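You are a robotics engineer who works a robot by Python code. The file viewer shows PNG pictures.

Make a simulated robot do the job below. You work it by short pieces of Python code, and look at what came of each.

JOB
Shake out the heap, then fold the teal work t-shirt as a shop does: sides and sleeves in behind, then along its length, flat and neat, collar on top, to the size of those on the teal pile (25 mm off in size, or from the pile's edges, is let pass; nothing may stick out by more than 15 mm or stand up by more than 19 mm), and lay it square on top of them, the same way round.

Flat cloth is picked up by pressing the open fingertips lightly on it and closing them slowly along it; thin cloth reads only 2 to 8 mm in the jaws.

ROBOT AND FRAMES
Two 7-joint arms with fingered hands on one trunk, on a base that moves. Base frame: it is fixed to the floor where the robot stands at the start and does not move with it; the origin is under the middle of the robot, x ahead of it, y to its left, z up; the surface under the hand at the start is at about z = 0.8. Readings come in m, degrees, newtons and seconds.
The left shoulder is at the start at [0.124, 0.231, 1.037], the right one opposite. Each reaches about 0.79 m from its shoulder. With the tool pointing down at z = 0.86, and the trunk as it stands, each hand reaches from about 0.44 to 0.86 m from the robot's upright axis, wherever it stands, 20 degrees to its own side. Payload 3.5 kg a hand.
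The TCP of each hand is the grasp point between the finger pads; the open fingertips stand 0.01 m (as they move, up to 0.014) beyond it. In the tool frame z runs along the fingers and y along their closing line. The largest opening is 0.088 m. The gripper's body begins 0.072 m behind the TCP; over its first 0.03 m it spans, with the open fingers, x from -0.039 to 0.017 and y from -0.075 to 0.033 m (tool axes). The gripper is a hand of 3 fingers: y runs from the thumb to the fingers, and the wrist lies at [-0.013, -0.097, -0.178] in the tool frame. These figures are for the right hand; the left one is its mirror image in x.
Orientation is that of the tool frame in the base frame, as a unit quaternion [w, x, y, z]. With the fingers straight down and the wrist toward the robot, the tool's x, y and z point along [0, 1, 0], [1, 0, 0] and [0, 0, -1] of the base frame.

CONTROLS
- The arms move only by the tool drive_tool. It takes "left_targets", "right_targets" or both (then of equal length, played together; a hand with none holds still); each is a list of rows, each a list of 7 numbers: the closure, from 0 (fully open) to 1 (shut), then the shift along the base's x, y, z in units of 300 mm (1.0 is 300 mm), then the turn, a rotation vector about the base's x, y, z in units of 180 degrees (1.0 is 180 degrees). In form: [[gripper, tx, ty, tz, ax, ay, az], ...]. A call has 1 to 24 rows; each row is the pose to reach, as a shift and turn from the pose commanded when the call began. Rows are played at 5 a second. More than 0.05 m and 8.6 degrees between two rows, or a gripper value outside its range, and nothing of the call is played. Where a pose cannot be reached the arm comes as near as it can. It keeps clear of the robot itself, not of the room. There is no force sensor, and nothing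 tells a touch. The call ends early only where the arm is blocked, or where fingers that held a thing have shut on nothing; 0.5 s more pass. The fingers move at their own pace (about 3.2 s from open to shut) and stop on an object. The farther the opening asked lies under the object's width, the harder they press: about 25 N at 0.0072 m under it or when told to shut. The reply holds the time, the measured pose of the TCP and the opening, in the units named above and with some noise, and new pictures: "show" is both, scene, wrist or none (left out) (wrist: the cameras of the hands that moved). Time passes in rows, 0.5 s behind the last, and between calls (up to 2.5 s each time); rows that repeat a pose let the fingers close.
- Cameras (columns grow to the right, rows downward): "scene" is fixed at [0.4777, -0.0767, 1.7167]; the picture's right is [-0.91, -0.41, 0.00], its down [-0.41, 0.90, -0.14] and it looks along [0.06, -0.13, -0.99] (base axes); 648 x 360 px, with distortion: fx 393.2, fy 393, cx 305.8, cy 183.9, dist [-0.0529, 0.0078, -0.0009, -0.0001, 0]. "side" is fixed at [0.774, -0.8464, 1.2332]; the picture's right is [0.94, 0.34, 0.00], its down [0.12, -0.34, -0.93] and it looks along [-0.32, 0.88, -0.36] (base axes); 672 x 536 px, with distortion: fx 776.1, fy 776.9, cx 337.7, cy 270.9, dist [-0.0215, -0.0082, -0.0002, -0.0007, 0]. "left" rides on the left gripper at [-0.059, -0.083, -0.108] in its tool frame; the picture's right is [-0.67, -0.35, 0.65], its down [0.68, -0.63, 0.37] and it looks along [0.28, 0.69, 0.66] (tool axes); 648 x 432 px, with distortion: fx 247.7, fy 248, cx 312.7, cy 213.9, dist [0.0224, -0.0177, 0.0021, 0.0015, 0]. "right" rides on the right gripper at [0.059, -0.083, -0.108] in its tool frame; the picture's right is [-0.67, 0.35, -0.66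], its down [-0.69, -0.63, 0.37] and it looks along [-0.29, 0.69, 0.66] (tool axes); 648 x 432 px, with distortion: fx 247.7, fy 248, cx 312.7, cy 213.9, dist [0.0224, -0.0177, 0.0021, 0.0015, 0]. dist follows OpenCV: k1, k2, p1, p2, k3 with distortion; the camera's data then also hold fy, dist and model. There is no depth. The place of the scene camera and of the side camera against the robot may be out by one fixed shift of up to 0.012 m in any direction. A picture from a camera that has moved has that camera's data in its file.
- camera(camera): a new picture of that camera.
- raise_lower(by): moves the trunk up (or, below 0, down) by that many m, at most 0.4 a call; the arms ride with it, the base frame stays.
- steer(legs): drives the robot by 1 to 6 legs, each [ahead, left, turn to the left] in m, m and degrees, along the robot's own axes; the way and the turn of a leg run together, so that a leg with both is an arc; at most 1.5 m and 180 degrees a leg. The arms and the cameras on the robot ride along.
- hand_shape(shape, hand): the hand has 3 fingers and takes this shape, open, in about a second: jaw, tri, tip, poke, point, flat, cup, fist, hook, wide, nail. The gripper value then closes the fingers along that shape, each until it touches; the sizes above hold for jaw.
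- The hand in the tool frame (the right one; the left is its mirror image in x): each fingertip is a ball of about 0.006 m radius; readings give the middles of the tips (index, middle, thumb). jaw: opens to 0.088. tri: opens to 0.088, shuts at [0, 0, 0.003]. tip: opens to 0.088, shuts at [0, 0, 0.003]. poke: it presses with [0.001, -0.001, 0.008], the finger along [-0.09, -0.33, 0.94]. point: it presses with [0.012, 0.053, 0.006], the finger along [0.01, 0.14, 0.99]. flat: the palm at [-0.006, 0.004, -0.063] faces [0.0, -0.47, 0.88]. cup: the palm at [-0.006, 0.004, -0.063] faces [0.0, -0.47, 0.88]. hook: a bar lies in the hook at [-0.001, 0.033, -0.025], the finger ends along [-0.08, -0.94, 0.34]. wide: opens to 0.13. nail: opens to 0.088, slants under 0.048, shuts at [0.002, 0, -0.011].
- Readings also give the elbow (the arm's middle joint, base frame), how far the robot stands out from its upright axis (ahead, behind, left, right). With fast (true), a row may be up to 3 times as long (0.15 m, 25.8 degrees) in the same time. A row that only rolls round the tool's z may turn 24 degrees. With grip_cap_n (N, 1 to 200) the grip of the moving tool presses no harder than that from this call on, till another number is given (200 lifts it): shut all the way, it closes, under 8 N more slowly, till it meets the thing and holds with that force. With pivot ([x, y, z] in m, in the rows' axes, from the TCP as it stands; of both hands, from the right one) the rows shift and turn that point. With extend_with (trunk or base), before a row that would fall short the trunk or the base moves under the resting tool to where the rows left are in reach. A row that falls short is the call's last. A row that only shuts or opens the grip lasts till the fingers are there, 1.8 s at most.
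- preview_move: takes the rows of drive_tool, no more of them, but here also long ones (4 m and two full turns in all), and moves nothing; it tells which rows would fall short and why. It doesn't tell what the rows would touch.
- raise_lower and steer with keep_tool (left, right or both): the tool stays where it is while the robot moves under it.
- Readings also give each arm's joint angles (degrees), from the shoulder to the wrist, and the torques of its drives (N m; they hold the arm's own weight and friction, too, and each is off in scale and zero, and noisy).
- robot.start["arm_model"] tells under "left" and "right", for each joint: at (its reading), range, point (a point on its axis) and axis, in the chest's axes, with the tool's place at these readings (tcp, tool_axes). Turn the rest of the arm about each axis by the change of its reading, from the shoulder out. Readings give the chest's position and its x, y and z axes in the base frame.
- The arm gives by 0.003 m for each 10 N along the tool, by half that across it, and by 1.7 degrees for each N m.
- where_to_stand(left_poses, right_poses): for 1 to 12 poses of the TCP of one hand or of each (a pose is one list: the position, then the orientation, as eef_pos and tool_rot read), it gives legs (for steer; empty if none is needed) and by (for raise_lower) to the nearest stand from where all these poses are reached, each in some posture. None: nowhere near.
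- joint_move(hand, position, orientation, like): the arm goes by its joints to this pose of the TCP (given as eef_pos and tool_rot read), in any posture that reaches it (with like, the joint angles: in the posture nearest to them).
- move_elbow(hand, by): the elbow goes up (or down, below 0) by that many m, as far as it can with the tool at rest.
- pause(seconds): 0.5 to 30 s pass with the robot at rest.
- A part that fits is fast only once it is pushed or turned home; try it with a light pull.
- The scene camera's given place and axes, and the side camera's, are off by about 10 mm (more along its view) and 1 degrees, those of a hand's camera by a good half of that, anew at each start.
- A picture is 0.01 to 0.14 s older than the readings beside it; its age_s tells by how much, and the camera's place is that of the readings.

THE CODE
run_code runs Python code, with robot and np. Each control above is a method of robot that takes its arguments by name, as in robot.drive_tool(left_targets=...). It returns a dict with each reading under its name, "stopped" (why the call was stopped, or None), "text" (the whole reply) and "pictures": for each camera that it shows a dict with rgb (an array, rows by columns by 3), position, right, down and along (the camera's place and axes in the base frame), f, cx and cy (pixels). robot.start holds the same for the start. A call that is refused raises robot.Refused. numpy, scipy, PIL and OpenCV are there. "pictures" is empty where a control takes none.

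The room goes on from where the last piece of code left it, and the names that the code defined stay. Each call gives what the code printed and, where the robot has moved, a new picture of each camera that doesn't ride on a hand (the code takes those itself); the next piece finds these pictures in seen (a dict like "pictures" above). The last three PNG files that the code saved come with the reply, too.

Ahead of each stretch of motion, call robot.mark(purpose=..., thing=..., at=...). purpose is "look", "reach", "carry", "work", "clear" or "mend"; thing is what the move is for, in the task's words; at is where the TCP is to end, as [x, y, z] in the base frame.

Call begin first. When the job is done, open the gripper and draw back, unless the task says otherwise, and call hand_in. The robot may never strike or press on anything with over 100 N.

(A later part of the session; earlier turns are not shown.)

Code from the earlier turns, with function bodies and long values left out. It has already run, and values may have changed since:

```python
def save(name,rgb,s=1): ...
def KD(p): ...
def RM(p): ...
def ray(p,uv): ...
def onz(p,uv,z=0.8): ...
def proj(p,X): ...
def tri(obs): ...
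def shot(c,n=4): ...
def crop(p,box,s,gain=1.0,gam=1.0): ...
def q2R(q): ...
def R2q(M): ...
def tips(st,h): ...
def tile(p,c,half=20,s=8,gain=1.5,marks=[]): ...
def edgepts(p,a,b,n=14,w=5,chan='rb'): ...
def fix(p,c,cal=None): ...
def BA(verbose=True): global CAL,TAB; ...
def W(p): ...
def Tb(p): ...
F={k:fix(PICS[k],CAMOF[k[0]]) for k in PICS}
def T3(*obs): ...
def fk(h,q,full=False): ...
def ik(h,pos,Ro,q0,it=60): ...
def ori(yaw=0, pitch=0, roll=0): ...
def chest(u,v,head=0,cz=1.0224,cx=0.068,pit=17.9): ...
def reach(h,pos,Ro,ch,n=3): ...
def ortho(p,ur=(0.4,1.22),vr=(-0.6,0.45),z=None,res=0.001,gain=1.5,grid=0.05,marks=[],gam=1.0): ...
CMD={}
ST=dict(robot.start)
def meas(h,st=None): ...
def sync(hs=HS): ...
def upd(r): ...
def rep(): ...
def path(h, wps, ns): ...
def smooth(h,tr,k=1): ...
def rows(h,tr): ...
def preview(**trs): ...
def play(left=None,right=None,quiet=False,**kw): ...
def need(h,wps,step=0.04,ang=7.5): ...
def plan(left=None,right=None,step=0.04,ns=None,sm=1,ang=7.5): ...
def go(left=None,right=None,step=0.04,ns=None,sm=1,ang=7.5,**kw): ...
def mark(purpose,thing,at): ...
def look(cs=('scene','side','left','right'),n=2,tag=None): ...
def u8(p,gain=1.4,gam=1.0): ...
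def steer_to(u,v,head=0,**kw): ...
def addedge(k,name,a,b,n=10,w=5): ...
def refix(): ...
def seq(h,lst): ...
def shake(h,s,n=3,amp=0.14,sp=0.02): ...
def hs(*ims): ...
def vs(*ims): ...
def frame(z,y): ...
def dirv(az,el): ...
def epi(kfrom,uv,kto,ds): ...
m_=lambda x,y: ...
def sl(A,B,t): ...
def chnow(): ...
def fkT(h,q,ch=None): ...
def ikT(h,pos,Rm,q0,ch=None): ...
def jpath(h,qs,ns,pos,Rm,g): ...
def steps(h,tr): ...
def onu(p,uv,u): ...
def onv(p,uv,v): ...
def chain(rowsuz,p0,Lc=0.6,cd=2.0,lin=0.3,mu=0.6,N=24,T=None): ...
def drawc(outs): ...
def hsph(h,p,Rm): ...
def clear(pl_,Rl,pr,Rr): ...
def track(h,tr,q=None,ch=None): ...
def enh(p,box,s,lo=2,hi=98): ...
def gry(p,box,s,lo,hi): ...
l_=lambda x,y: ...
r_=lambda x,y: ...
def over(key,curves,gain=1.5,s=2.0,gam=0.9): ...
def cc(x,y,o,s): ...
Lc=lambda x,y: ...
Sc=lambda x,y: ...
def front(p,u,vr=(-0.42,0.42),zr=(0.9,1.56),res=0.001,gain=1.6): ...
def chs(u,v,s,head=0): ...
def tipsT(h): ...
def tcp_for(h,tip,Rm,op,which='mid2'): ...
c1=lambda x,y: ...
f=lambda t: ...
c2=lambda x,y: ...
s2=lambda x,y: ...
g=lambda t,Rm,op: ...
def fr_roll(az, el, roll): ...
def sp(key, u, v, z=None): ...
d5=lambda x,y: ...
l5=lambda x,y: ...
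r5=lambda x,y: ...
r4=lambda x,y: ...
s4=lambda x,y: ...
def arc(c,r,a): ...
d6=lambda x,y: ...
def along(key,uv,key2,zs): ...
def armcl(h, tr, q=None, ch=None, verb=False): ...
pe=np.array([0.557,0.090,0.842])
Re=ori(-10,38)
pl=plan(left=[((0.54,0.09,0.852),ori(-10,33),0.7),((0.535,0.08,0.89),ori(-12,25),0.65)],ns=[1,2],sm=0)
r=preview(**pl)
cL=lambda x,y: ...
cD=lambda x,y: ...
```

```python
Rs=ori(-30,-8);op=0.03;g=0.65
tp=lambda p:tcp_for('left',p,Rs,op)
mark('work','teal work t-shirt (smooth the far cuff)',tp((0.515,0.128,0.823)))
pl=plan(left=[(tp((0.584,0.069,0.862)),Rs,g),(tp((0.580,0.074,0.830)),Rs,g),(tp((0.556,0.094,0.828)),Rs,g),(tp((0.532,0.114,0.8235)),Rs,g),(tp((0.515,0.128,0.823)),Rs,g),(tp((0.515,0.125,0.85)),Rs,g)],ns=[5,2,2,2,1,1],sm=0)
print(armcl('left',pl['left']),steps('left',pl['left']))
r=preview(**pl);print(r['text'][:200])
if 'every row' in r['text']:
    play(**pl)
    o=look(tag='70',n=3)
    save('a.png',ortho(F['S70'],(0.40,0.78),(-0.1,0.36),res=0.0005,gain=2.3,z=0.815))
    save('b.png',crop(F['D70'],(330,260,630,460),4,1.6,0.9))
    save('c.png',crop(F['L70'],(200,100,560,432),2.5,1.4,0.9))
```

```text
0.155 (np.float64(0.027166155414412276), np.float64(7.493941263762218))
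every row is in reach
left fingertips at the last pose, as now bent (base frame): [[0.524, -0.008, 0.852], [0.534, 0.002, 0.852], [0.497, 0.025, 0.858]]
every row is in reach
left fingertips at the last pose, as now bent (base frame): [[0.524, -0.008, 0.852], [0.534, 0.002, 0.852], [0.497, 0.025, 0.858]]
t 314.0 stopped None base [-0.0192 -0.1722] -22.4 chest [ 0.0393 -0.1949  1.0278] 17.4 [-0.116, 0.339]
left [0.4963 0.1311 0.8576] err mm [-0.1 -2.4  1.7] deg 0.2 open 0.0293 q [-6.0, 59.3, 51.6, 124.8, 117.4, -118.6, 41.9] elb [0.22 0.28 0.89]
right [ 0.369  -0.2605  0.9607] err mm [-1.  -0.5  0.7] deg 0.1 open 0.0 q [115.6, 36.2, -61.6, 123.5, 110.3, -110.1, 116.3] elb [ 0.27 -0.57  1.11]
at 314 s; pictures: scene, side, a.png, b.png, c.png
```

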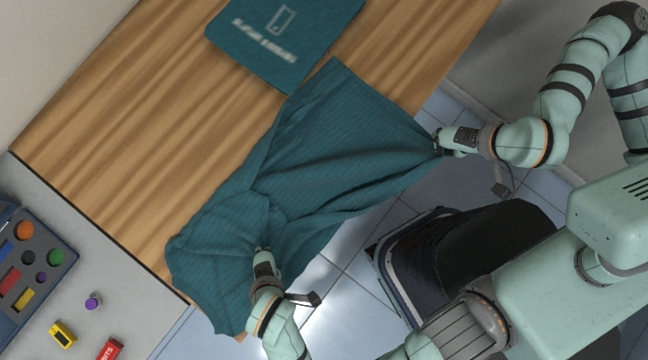

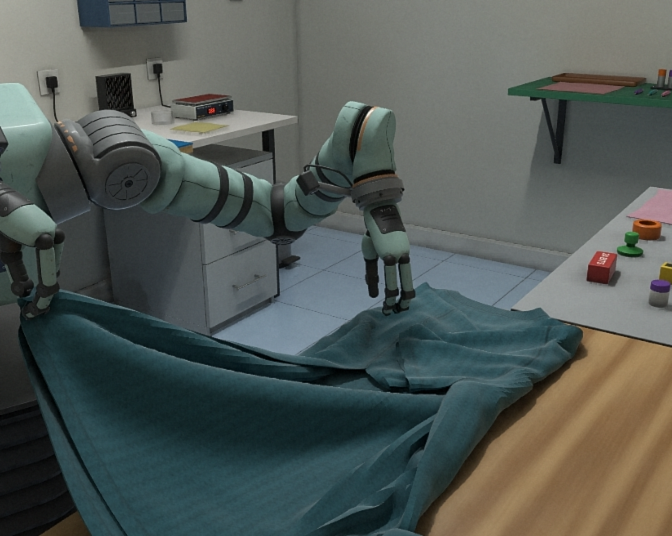

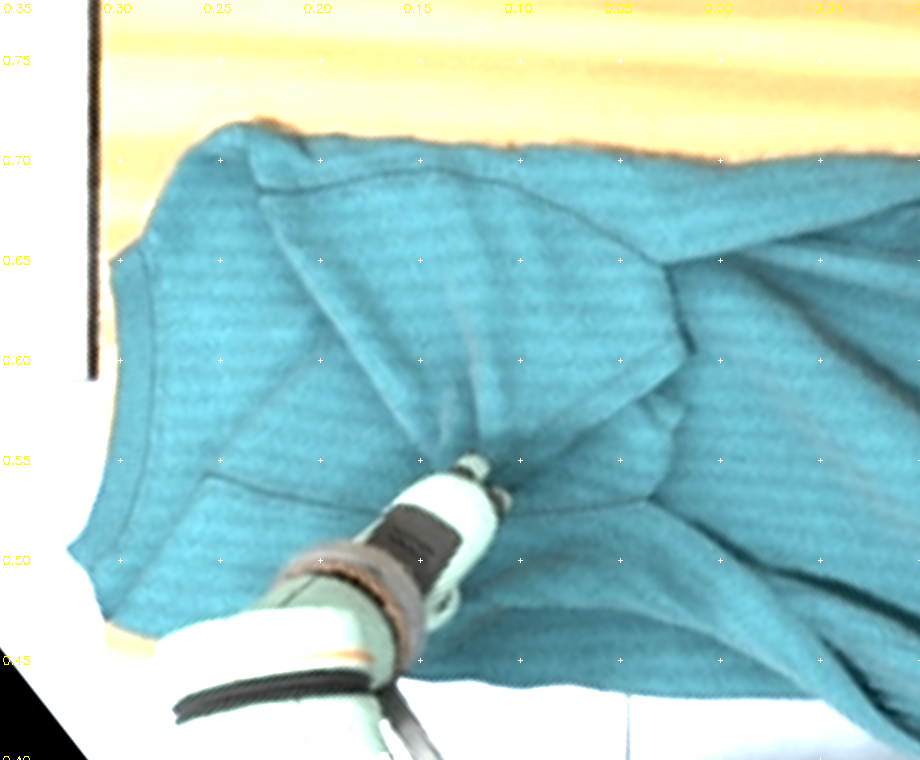

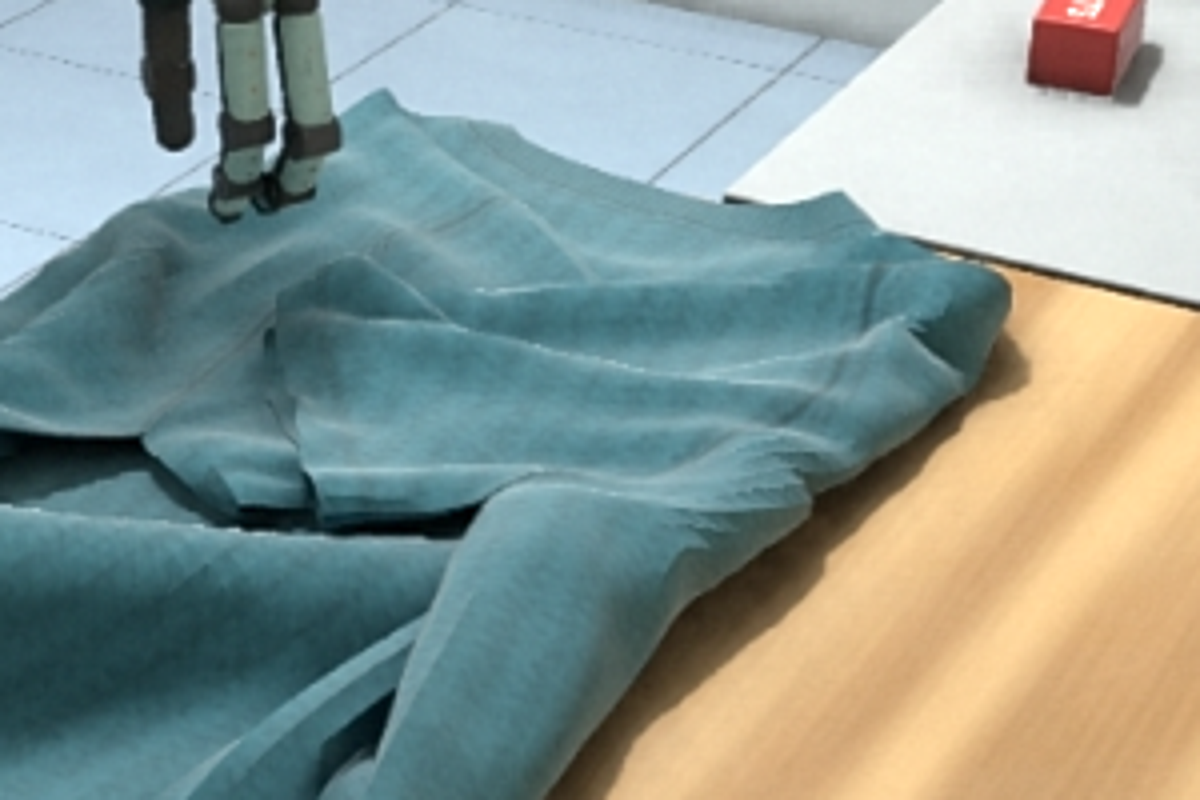

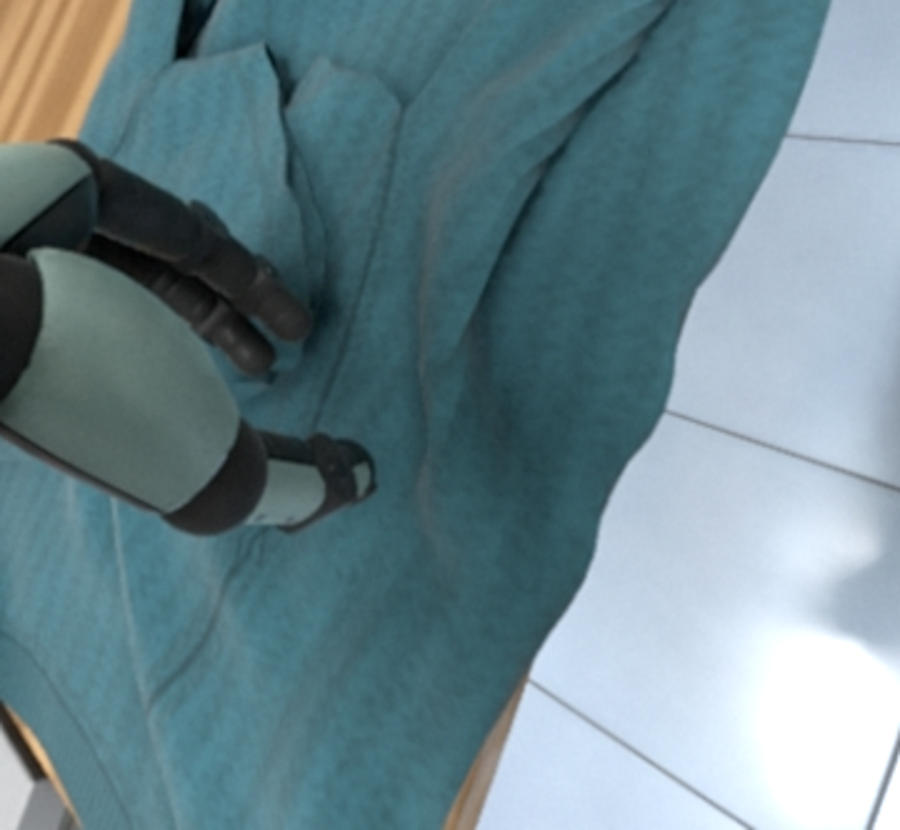

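```python
Rh=ori(-35,0)
pl=plan(left=[((0.57,0.03,0.93),ori(-32,-4),0.6),((0.66,-0.2,0.93),ori(-35,0),0.5),((0.672,-0.33,0.875),Rh,0.5)],ns=[4,7,4])
armcl('left',pl['left'],verb=True)
print(min(clear(a[0],a[1],*CMD['right']) for a in pl['left']))
r=preview(**pl);print(r['text'][:100])
```

```text
[0.515 0.108 0.874] elb [0.25 0.28 0.9 ] wr [0.46 0.16 1.06] 0.204 0.0 [  -1.   64.   47.  123.  117. -116.   45.]
[0.533 0.082 0.893] elb [0.28 0.28 0.92] wr [0.47 0.13 1.08] 0.204 0.0 [   4.   70.   42.  122.  116. -114.   48.]
[0.552 0.056 0.911] elb [0.31 0.27 0.95] wr [0.49 0.11 1.1 ] 0.205 0.0 [  11.   75.   35.  119.  116. -111.   50.]
[0.569 0.028 0.925] elb [0.33 0.26 0.97] wr [0.5  0.08 1.11] 0.208 0.0 [  18.   79.   27.  117.  115. -107.   52.]
[ 0.583 -0.003  0.93 ] elb [0.35 0.25 0.99] wr [0.52 0.05 1.11] 0.212 0.0 [  28.   83.   15.  116.  112. -102.   54.]
[ 0.596 -0.036  0.93 ] elb [0.37 0.24 1.  ] wr [0.53 0.02 1.11] 0.212 0.0 [  40.   83.    2.  114.  110. -100.   56.]
[ 0.609 -0.069  0.93 ] elb [0.4  0.21 0.99] wr [ 0.54 -0.01  1.11] 0.203 0.0 [  51.   80.   -9.  112.  107. -100.   59.]
[ 0.621 -0.101  0.93 ] elb [0.42 0.18 0.99] wr [ 0.55 -0.04  1.11] 0.192 0.0001 [  59.   75.  -16.  110.  104. -103.   61.]
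[ 0.634 -0.134  0.93 ] elb [0.44 0.15 0.98] wr [ 0.56 -0.07  1.11] 0.184 0.0 [  66.   69.  -21.  106.  100. -104.   62.]
[ 0.647 -0.167  0.93 ] elb [0.46 0.12 0.98] wr [ 0.58 -0.1   1.11] 0.179 0.0 [  71.   64.  -24.  101.   97. -105.   63.]
[ 0.658 -0.2    0.927] elb [0.47 0.09 0.97] wr [ 0.59 -0.13  1.1 ] 0.175 0.0 [  74.   58.  -27.   97.   93. -105.   62.]
[ 0.663 -0.232  0.916] elb [0.47 0.06 0.97] wr [ 0.59 -0.17  1.09] 0.169 0.0 [  77.   53.  -30.   93.   89. -104.   62.]
[ 0.666 -0.265  0.903] elb [0.48 0.03 0.96] wr [ 0.59 -0.2   1.08] 0.163 0.0 [  79.   48.  -32.   88.   84. -103.   62.]
[ 0.669 -0.298  0.889] elb [0.48 0.   0.96] wr [ 0.6  -0.23  1.07] 0.158 0.0 [  81.   42.  -34.   83.   80. -100.   62.]
[ 0.672 -0.33   0.875] elb [ 0.48 -0.02  0.95] wr [ 0.6  -0.26  1.05] 0.156 0.0 [ 83.  37. -36.  77.  76. -97.  60.]
0.09647754913888205
every row is in reach
left fingertips at the last pose, as now bent (base frame): [[0.583, -0.502, 0.874], [0.593, -0.493, 0.874], [0.558, -0.466, 0.874]]
every row is in reach
left fingertips at the last pose, as now bent (base frame): [[0.583, -0.502, 0
at 314 s; pictures: scene, side
```

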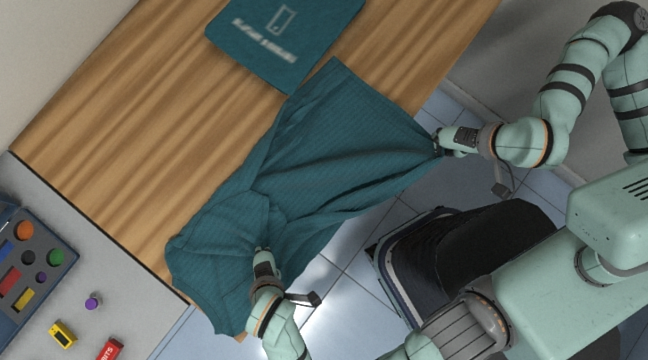

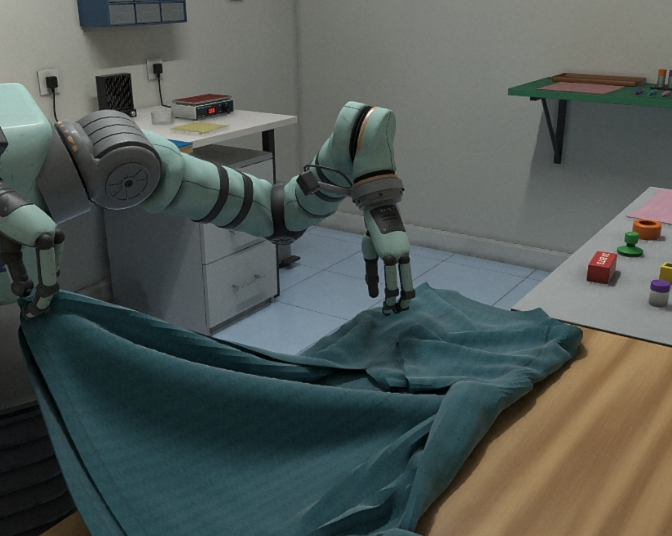

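```python
mark('reach','teal work t-shirt (far hem corner)',(0.66,-0.33,0.875))
pr=np.array([0.342,-0.252,0.96]);Rr=CMD['right'][1]
pl=plan(left=[((0.57,0.03,0.93),ori(-32,-4),0.6),((0.655,-0.2,0.93),ori(-35,0),0.5),((0.66,-0.33,0.875),Rh,0.5)],right=[(CMD['right'][0]*0.7+0.3*pr,Rr,1.0),(pr,Rr,1.0),(pr,Rr,1.0)],ns=[4,7,4])
r=preview(**pl);print(r['text'][:100])
if 'every row' in r['text']:
    play(**pl)
    o=look(tag='71',n=3)
    save('a.png',ortho(F['L71'],(0.55,0.76),(-0.42,-0.18),res=0.00025,gain=1.5,z=0.802,grid=0.02))
    save('b.png',ortho(F['S71'],(0.30,0.85),(-0.42,0.38),res=0.0007,gain=2.1,z=0.81))
    save('c.png',crop(F['L71'],(150,100,560,432),2.8,1.4,0.9))
```

```text
every row is in reach
left fingertips at the last pose, as now bent (base frame): [[0.571, -0.499, 0.874], [0.582, -0.49, 0.874], [0.547, -0.463, 0.874]]
right fingertips at the last pose, as now bent (base frame): [[0.273, -0.322, 0.956], [0.271, -0.336, 0.957], [0.264, -0.327, 0.957]]
every row is in reach
left fingertips at the last pose, as now bent (base frame): [[0.571, -0.499, 0
t 318.0 stopped None base [-0.0192 -0.1722] -22.4 chest [ 0.0404 -0.1969  1.0274] 17.6 [-0.116, 0.339]
left [ 0.6594 -0.3333  0.877 ] err mm [-0.6 -3.3  2. ] deg 0.3 open 0.0429 q [82.0, 37.5, -35.4, 81.8, 76.7, -101.2, 64.2] elb [ 0.47 -0.02  0.95]
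right [ 0.3411 -0.2539  0.96  ] err mm [-0.9 -1.9  0. ] deg 0.1 open 0.0 q [119.1, 36.1, -62.7, 128.1, 112.6, -110.1, 122.8] elb [ 0.26 -0.57  1.13]
at 318 s; pictures: scene, side, a.png, b.png, c.png
```

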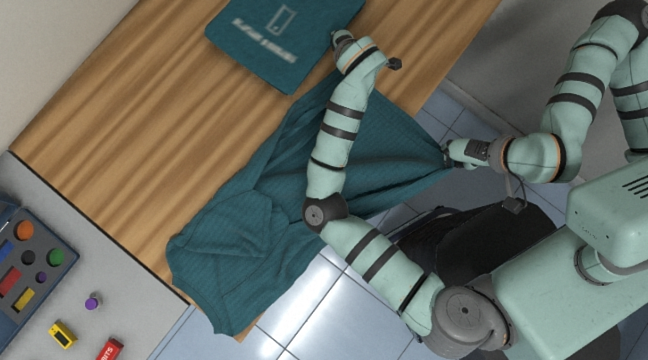

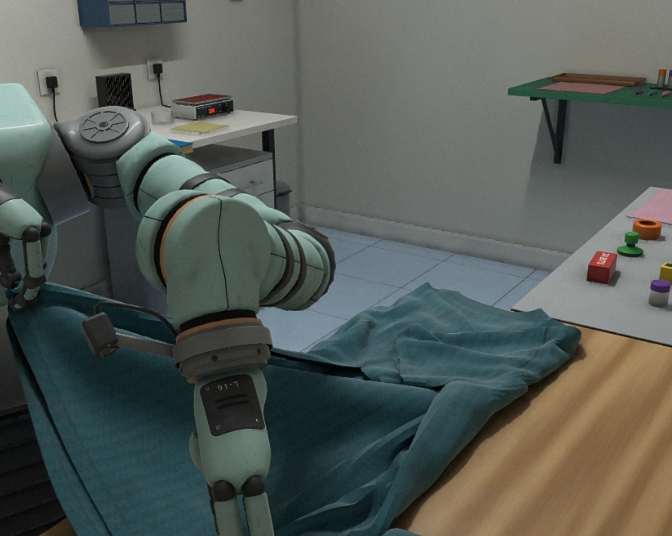

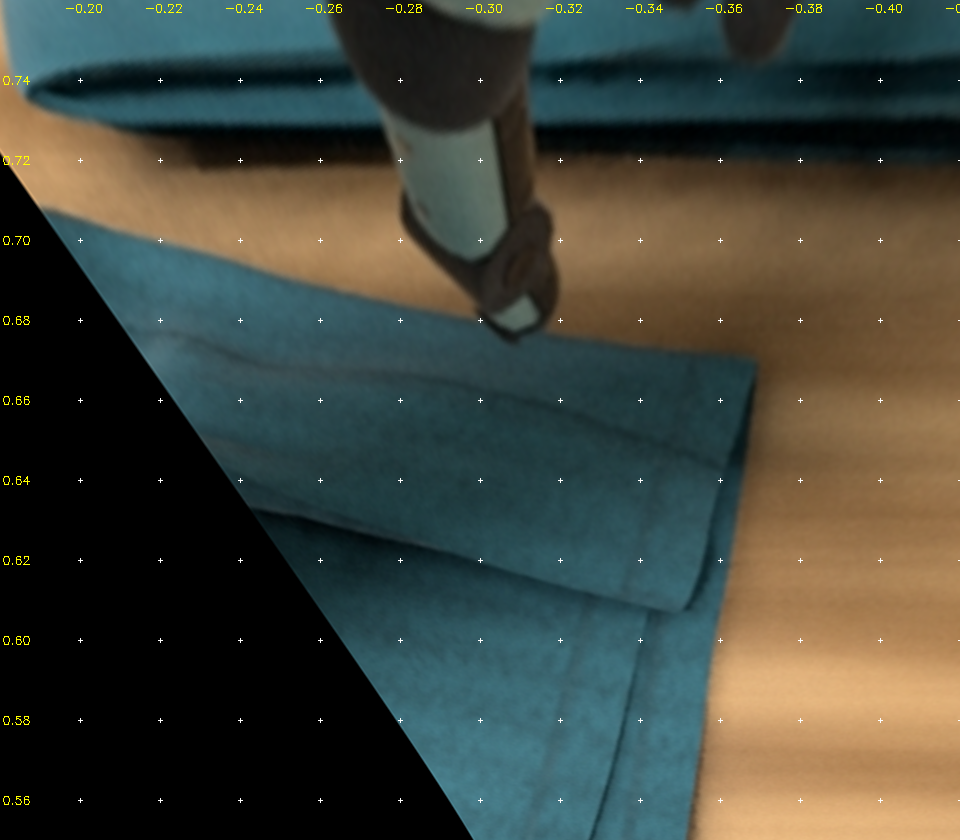

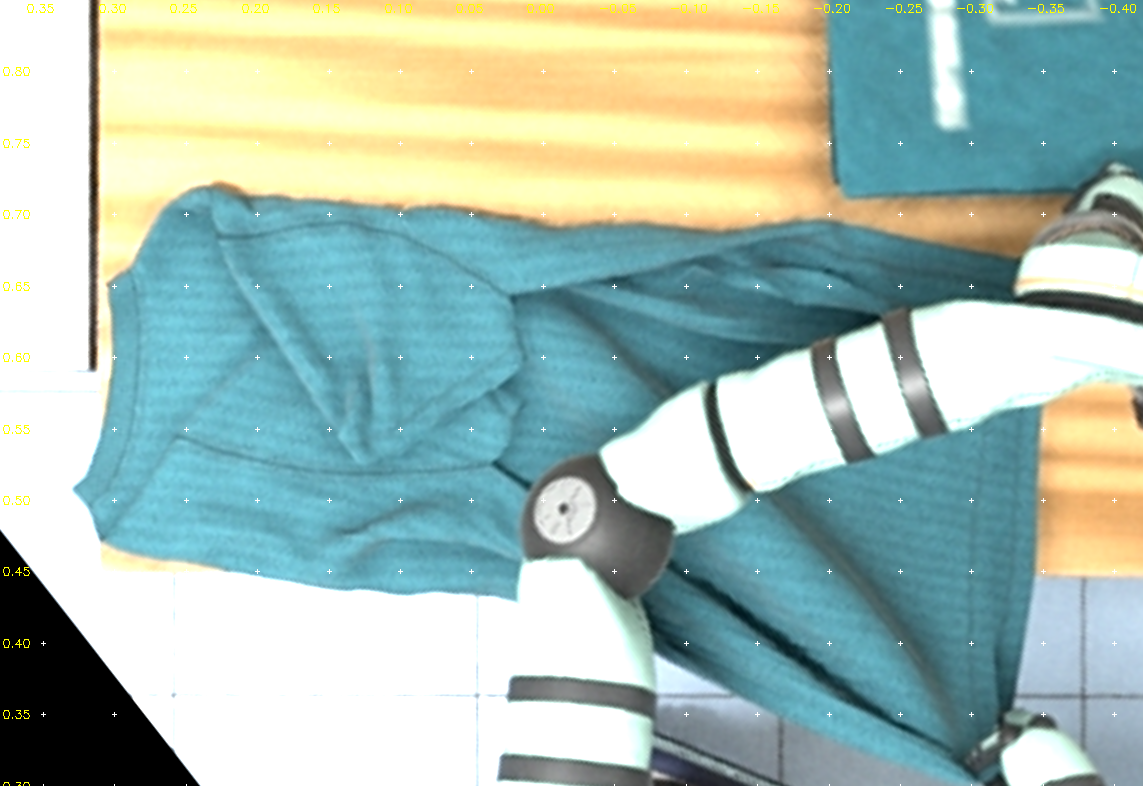

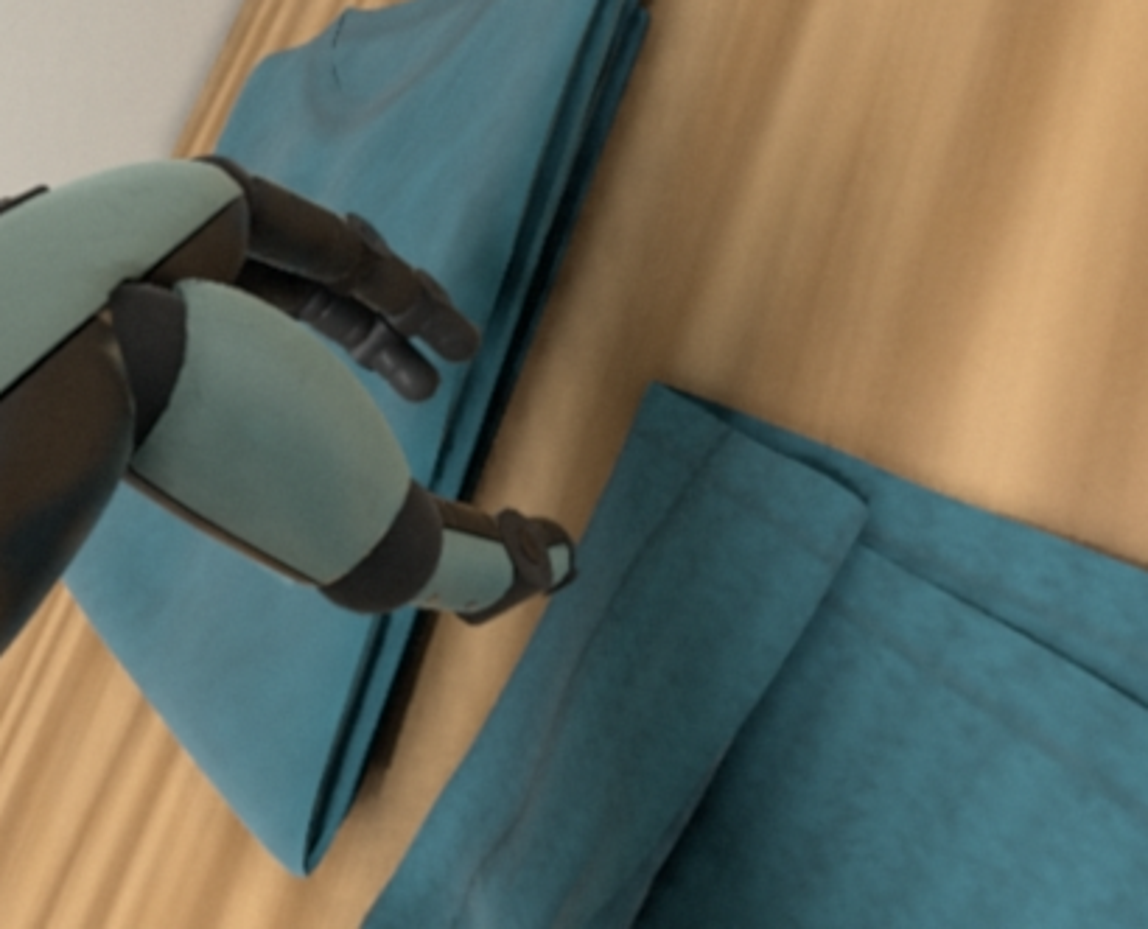

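```python
o=look(('side','right','scene'),tag='72',n=8)
save('a.png',hs(crop(F['D67'],(0,260,160,440),5,2.0,0.9),crop(F['D72'],(0,260,110,440),5,2.0,0.9)))
save('b.png',crop(F['R72'],(100,60,400,340),4,1.5,1.0))
save('c.png',crop(F['S72'],(340,90,480,230),7,3.0,1.0))
```

```text
at 318 s; pictures: a.png, b.png, c.png
```

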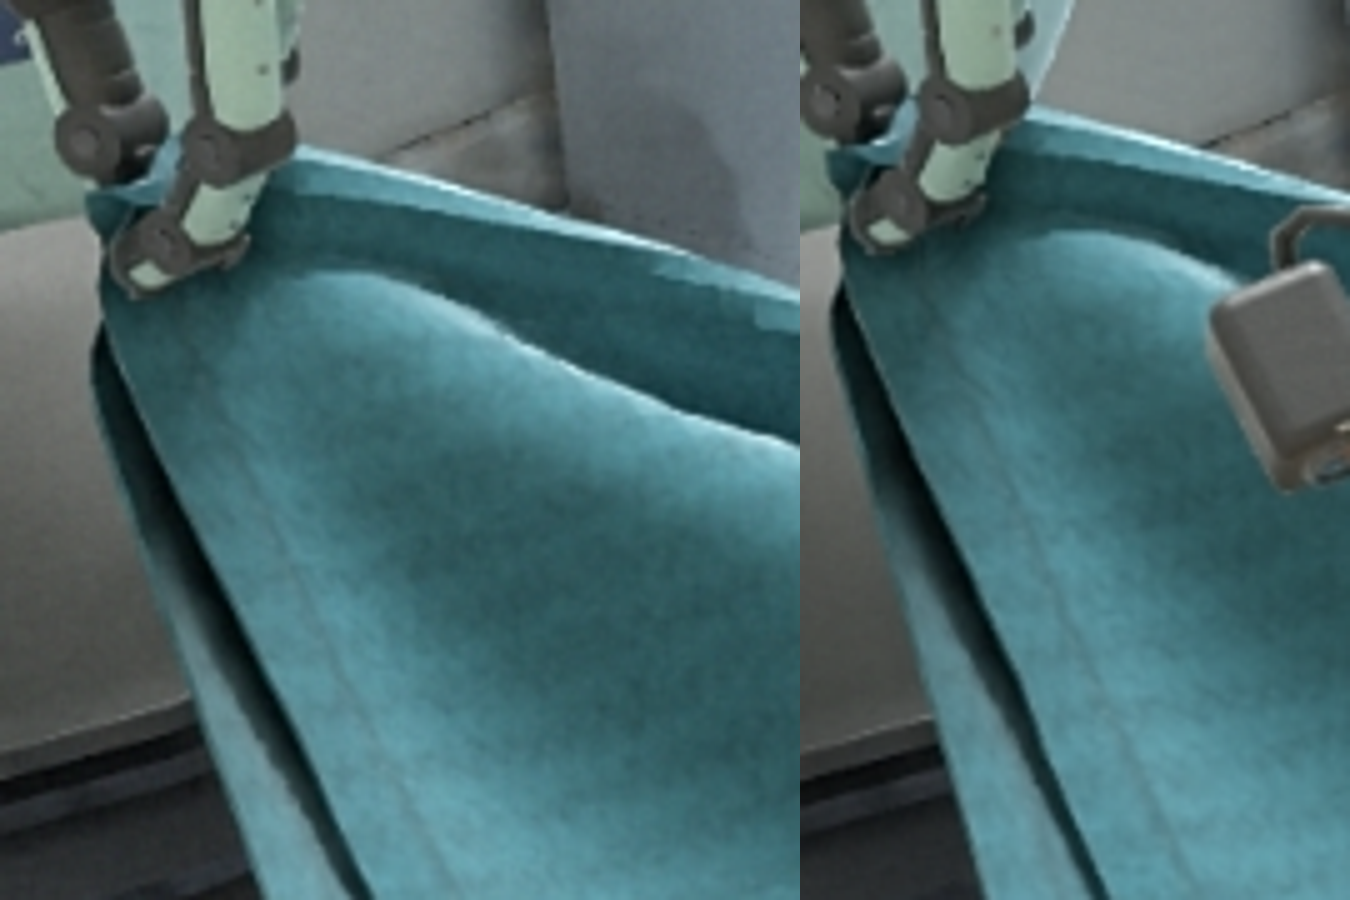

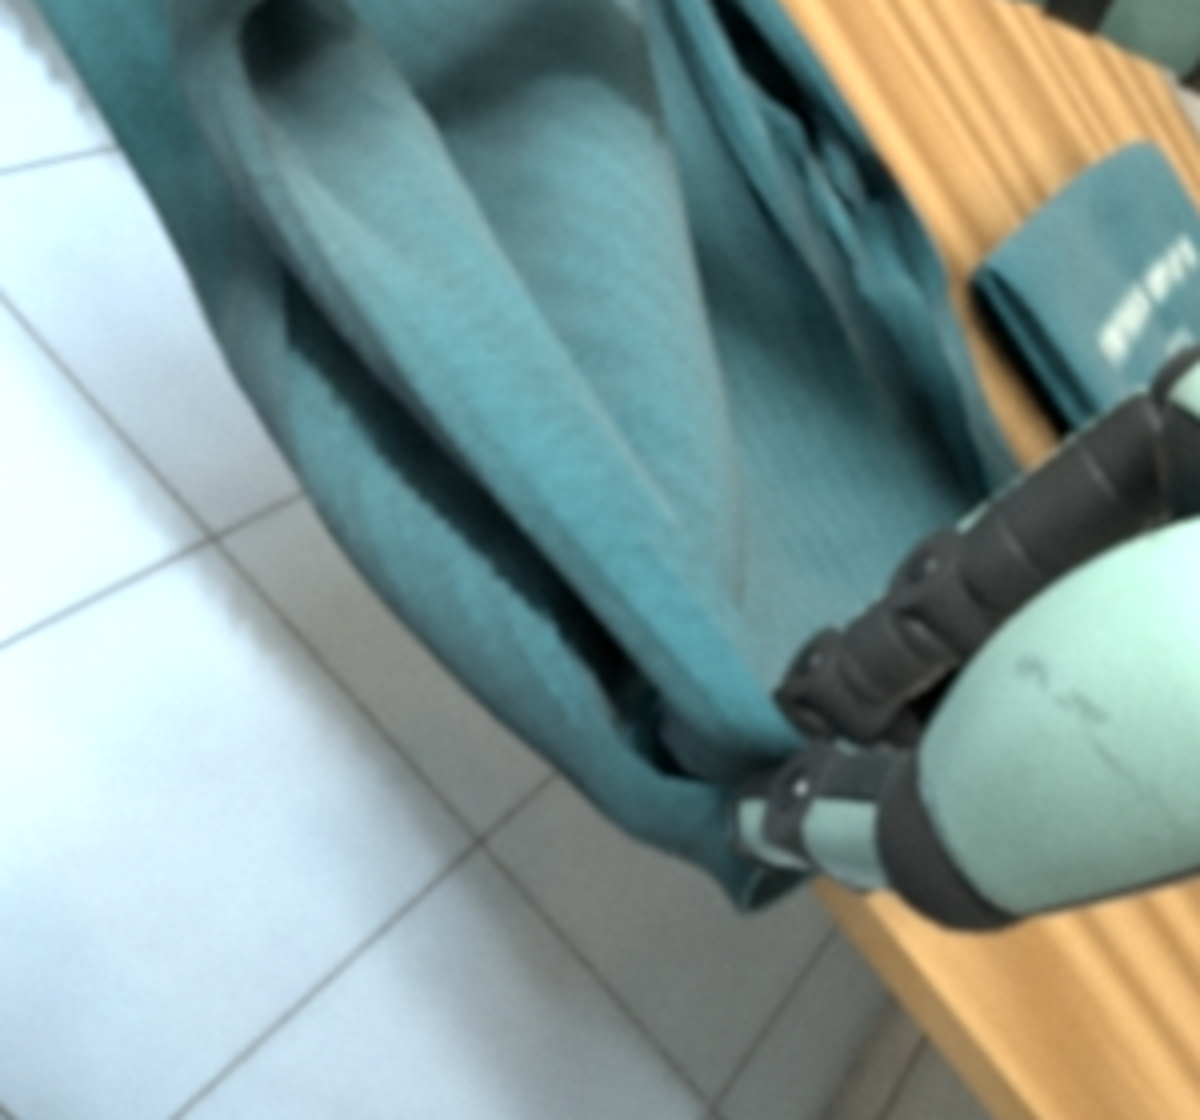

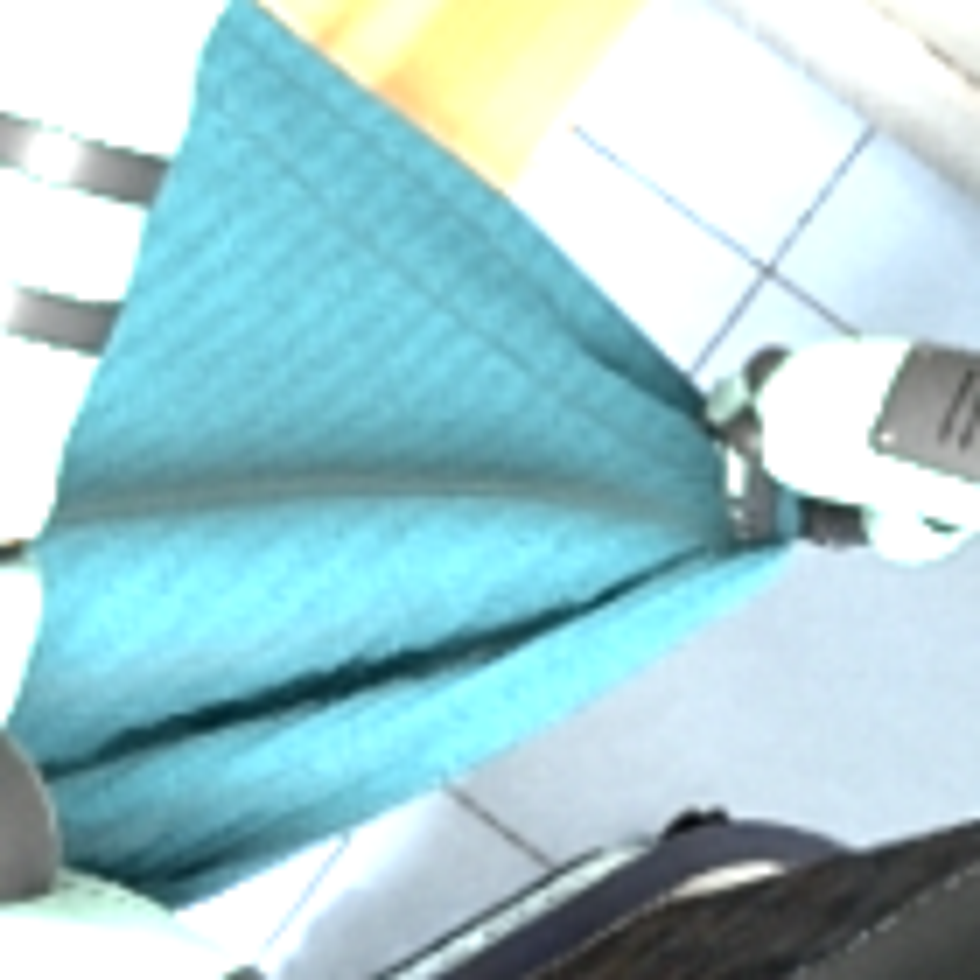

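```python
Rt=ori(-30,15);op=0.04;g=0.53
th=lambda p,R=None:tcp_for('left',p,Rt if R is None else R,op,'thumb')
t0=np.array([0.628,-0.334,0.8075])
mark('mend','teal work t-shirt (far hem corner)',th(t0+[0.035,0,0]))
pl=plan(left=[(th(t0+[0,0,0.012]),Rt,g),(th(t0),Rt,g)],ns=[3,2],sm=0)
r=preview(**pl);print(r['text'][:20])
tq0=None
for k in ST:
    if 'torque' in k: print(k,ST[k])
play(**pl);print(tipsT('left').round(4))
for k in ST:
    if 'torque' in k: print(k,ST[k])
o=look(('left',),tag='73',n=3)
save('c.png',crop(F['L73'],(200,150,520,432),3.2,1.5,0.9))
```

```text
every row is in reach
left fingertips at the last pose, as now bent (base frame): [[0.564, -0.517, 0.822], [0.574, -0.506, 0.822], [0.529, -0.475, 0.808]]
every row is in reac
left_joint torques [14.71, 4.72, 3.75, 4.34, -0.06, 0.27, 0.12]
right_joint torques [7.27, 4.11, 7.24, -2.28, -0.21, -0.16, 0.02]
t 319.7 stopped None base [-0.0192 -0.1722] -22.4 chest [ 0.0395 -0.1964  1.0276] 17.5 [-0.116, 0.339]
left [ 0.6487 -0.3496  0.8199] err mm [-1.4 -2.8  3.5] deg 0.2 open 0.0411 q [70.0, 36.0, -39.3, 93.5, 48.4, -86.8, 73.4] elb [ 0.45 -0.    0.89]
right [ 0.3409 -0.2536  0.9601] err mm [-1.1 -1.6  0.1] deg 0.1 open 0.0 q [119.0, 36.1, -62.7, 128.0, 112.5, -110.1, 122.7] elb [ 0.26 -0.57  1.13]
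[[ 0.6692 -0.3674  0.8237]
 [ 0.6762 -0.355   0.8238]
 [ 0.6269 -0.3372  0.8101]]
left_joint torques [12.57, 2.89, 2.97, 3.81, 0.08, 0.14, 0.07]
right_joint torques [7.27, 3.27, 6.92, -2.49, -0.23, -0.1, 0.0]
at 320 s; pictures: scene, side, c.png
```

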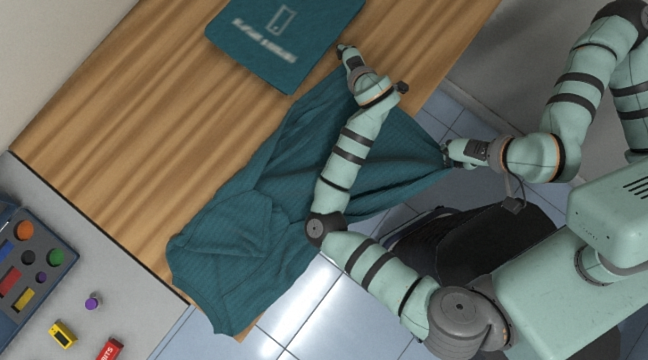

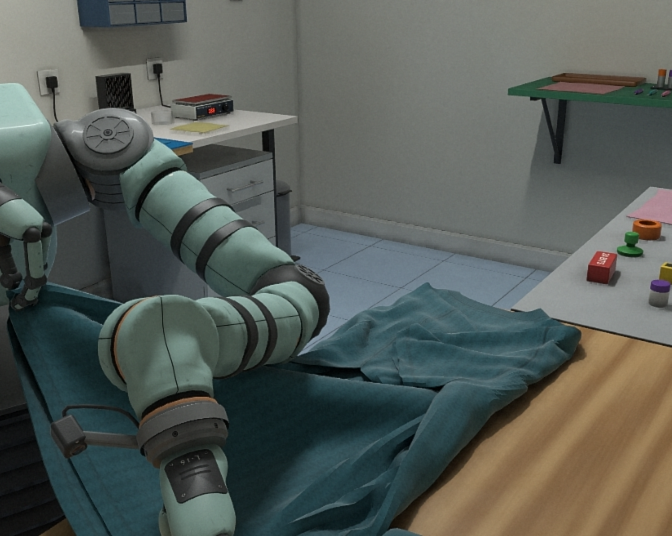

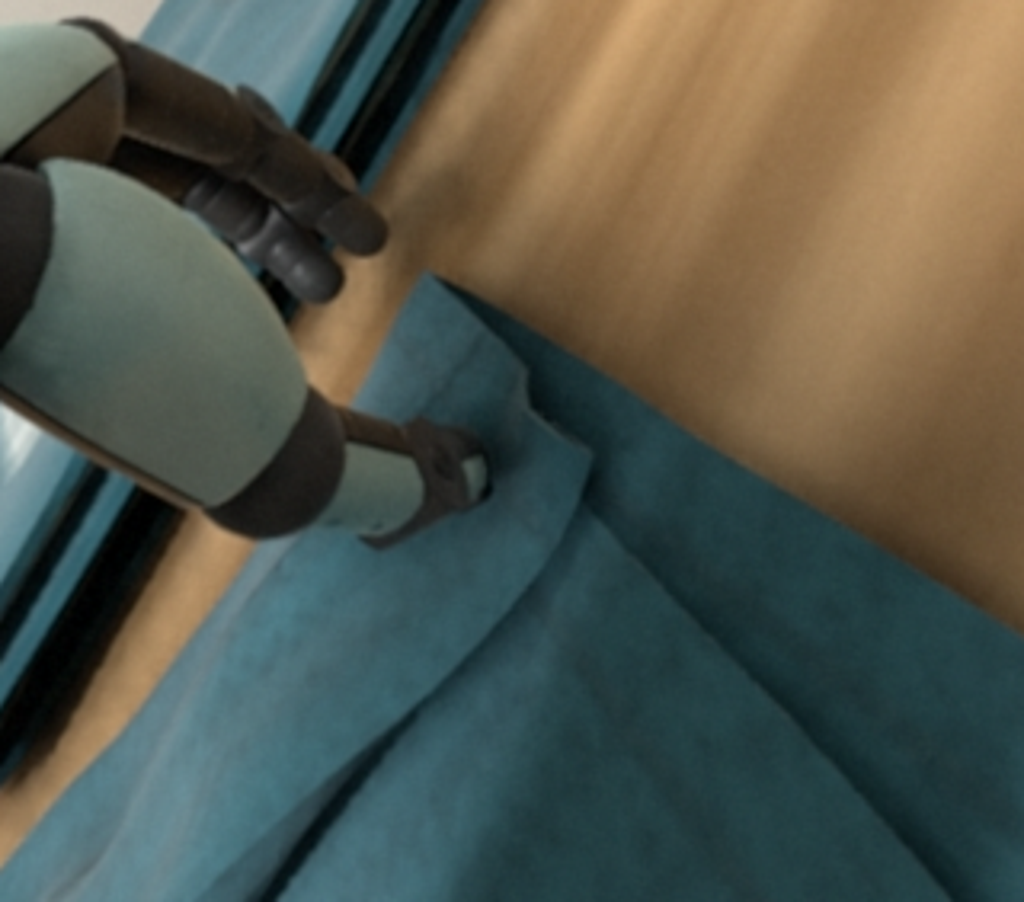

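```python
t1=t0+[0.03,-0.003,-0.0012];Rt1=ori(-30,13)
pr1=np.array([0.315,-0.243,0.972])
pl=plan(left=[(th(t1,Rt1),Rt1,g)],right=[(pr1,Rr,1.0)],ns=[6],sm=0)
r=preview(**pl);print(r['text'][:20])
if 'every row' in r['text']:
    play(**pl);print(tipsT('left').round(4),ST['left_joint torques'])
    o=look(tag='74',n=3)
    save('c.png',crop(F['L74'],(200,150,520,432),3.2,1.5,0.9))
    save('a.png',ortho(F['L74'],(0.55,0.76),(-0.42,-0.22),res=0.00025,gain=1.5,z=0.805,grid=0.02))
```

```text
every row is in reach
left fingertips at the last pose, as now bent (base frame): [[0.592, -0.526, 0.819], [0.601, -0.515, 0.819], [0.557, -0.486, 0.808]]
right fingertips at the last pose, as now bent (base frame): [[0.249, -0.307, 0.969], [0.247, -0.321, 0.969], [0.24, -0.312, 0.969]]
every row is in reac
t 322.3 stopped None base [-0.0192 -0.1722] -22.4 chest [ 0.0392 -0.1963  1.0276] 17.5 [-0.116, 0.339]
left [ 0.6779 -0.3537  0.8187] err mm [-2.5 -3.8  4.4] deg 0.2 open 0.0411 q [73.3, 34.9, -39.1, 84.3, 50.5, -82.0, 67.2] elb [ 0.46 -0.02  0.9 ]
right [ 0.3147 -0.2444  0.9719] err mm [-0.3 -1.4 -0.1] deg 0.2 open 0.0 q [124.3, 36.0, -62.8, 130.7, 116.5, -109.3, 127.5] elb [ 0.26 -0.56  1.15]
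[[ 0.6985 -0.3716  0.8216]
 [ 0.705  -0.3595  0.8206]
 [ 0.655  -0.3403  0.8097]] [11.46, 5.0, 2.41, 2.92, -0.25, -0.16, 0.05]
at 324 s; pictures: scene, side, c.png, a.png
```

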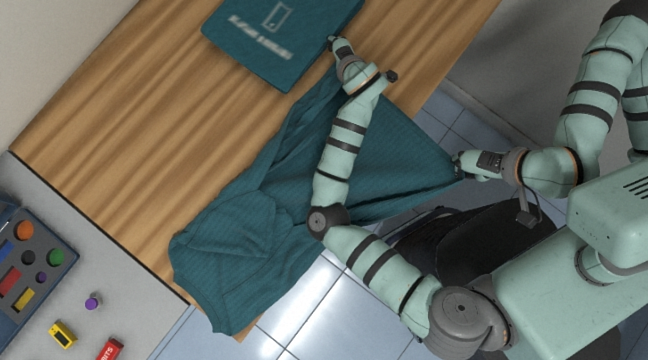

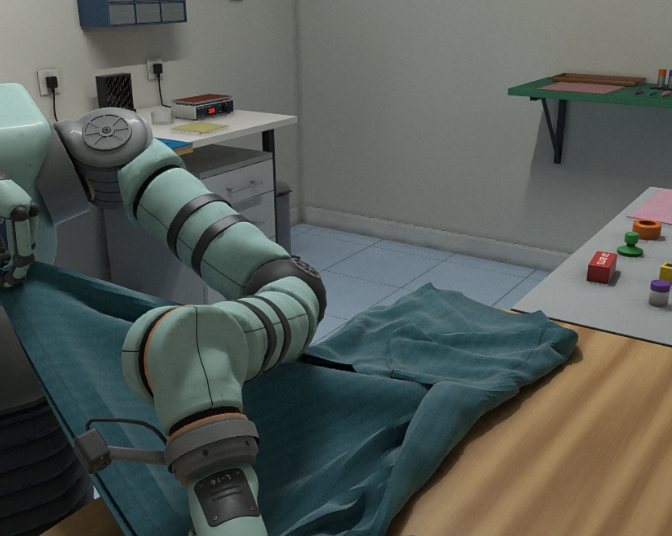

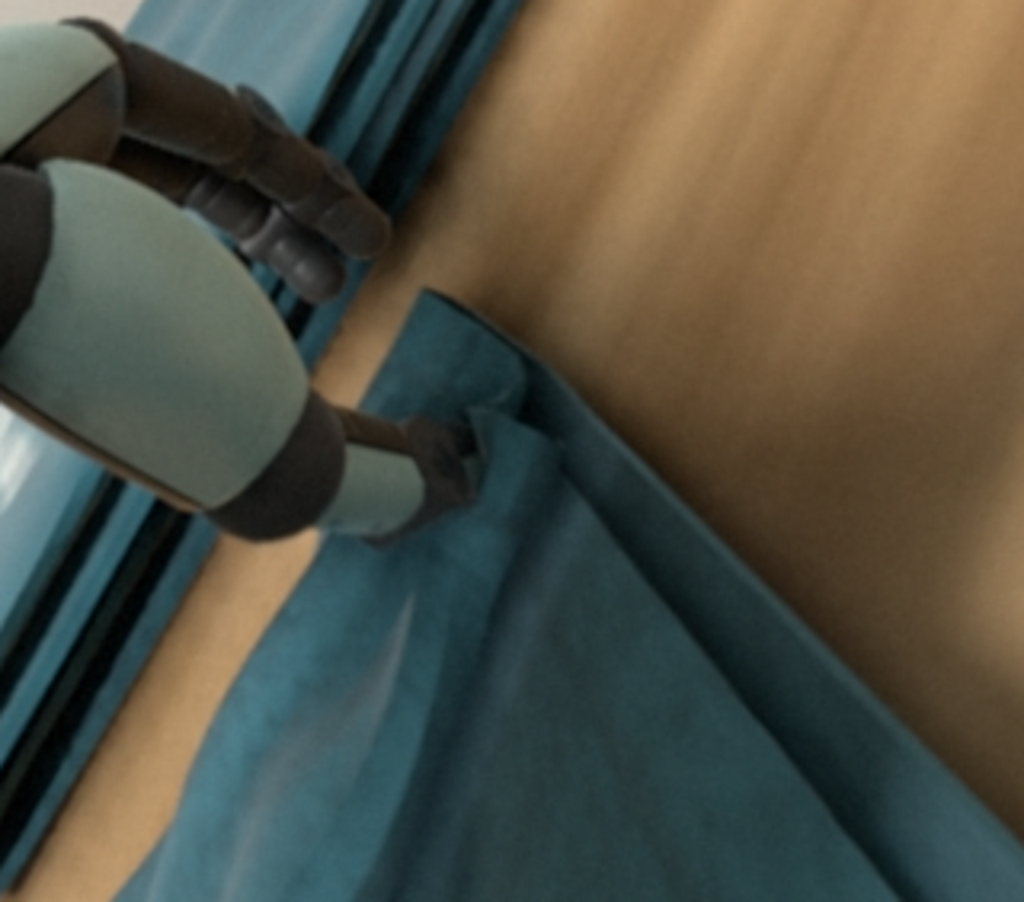

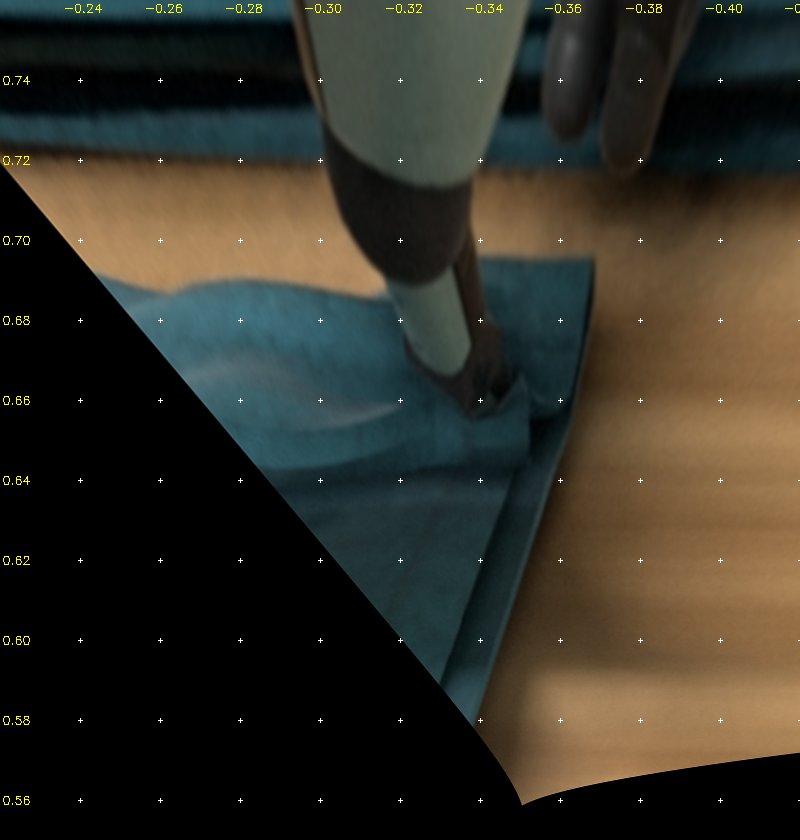

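```python
a=ortho(F['S71'],(0.62,1.03),(-0.58,-0.14),res=0.0007,gain=2.0,z=0.83);b=ortho(F['S74'],(0.62,1.03),(-0.58,-0.14),res=0.0007,gain=2.0,z=0.83)
save('a.png',hs(a,b))
save('b.png',ortho(F['S74'],(0.30,0.85),(-0.42,0.38),res=0.0007,gain=2.1,z=0.81))
save('c.png',crop(F['L74'],(150,50,500,350),3.2,1.7,0.85))
```

```text
at 324 s; pictures: a.png, b.png, c.png
```

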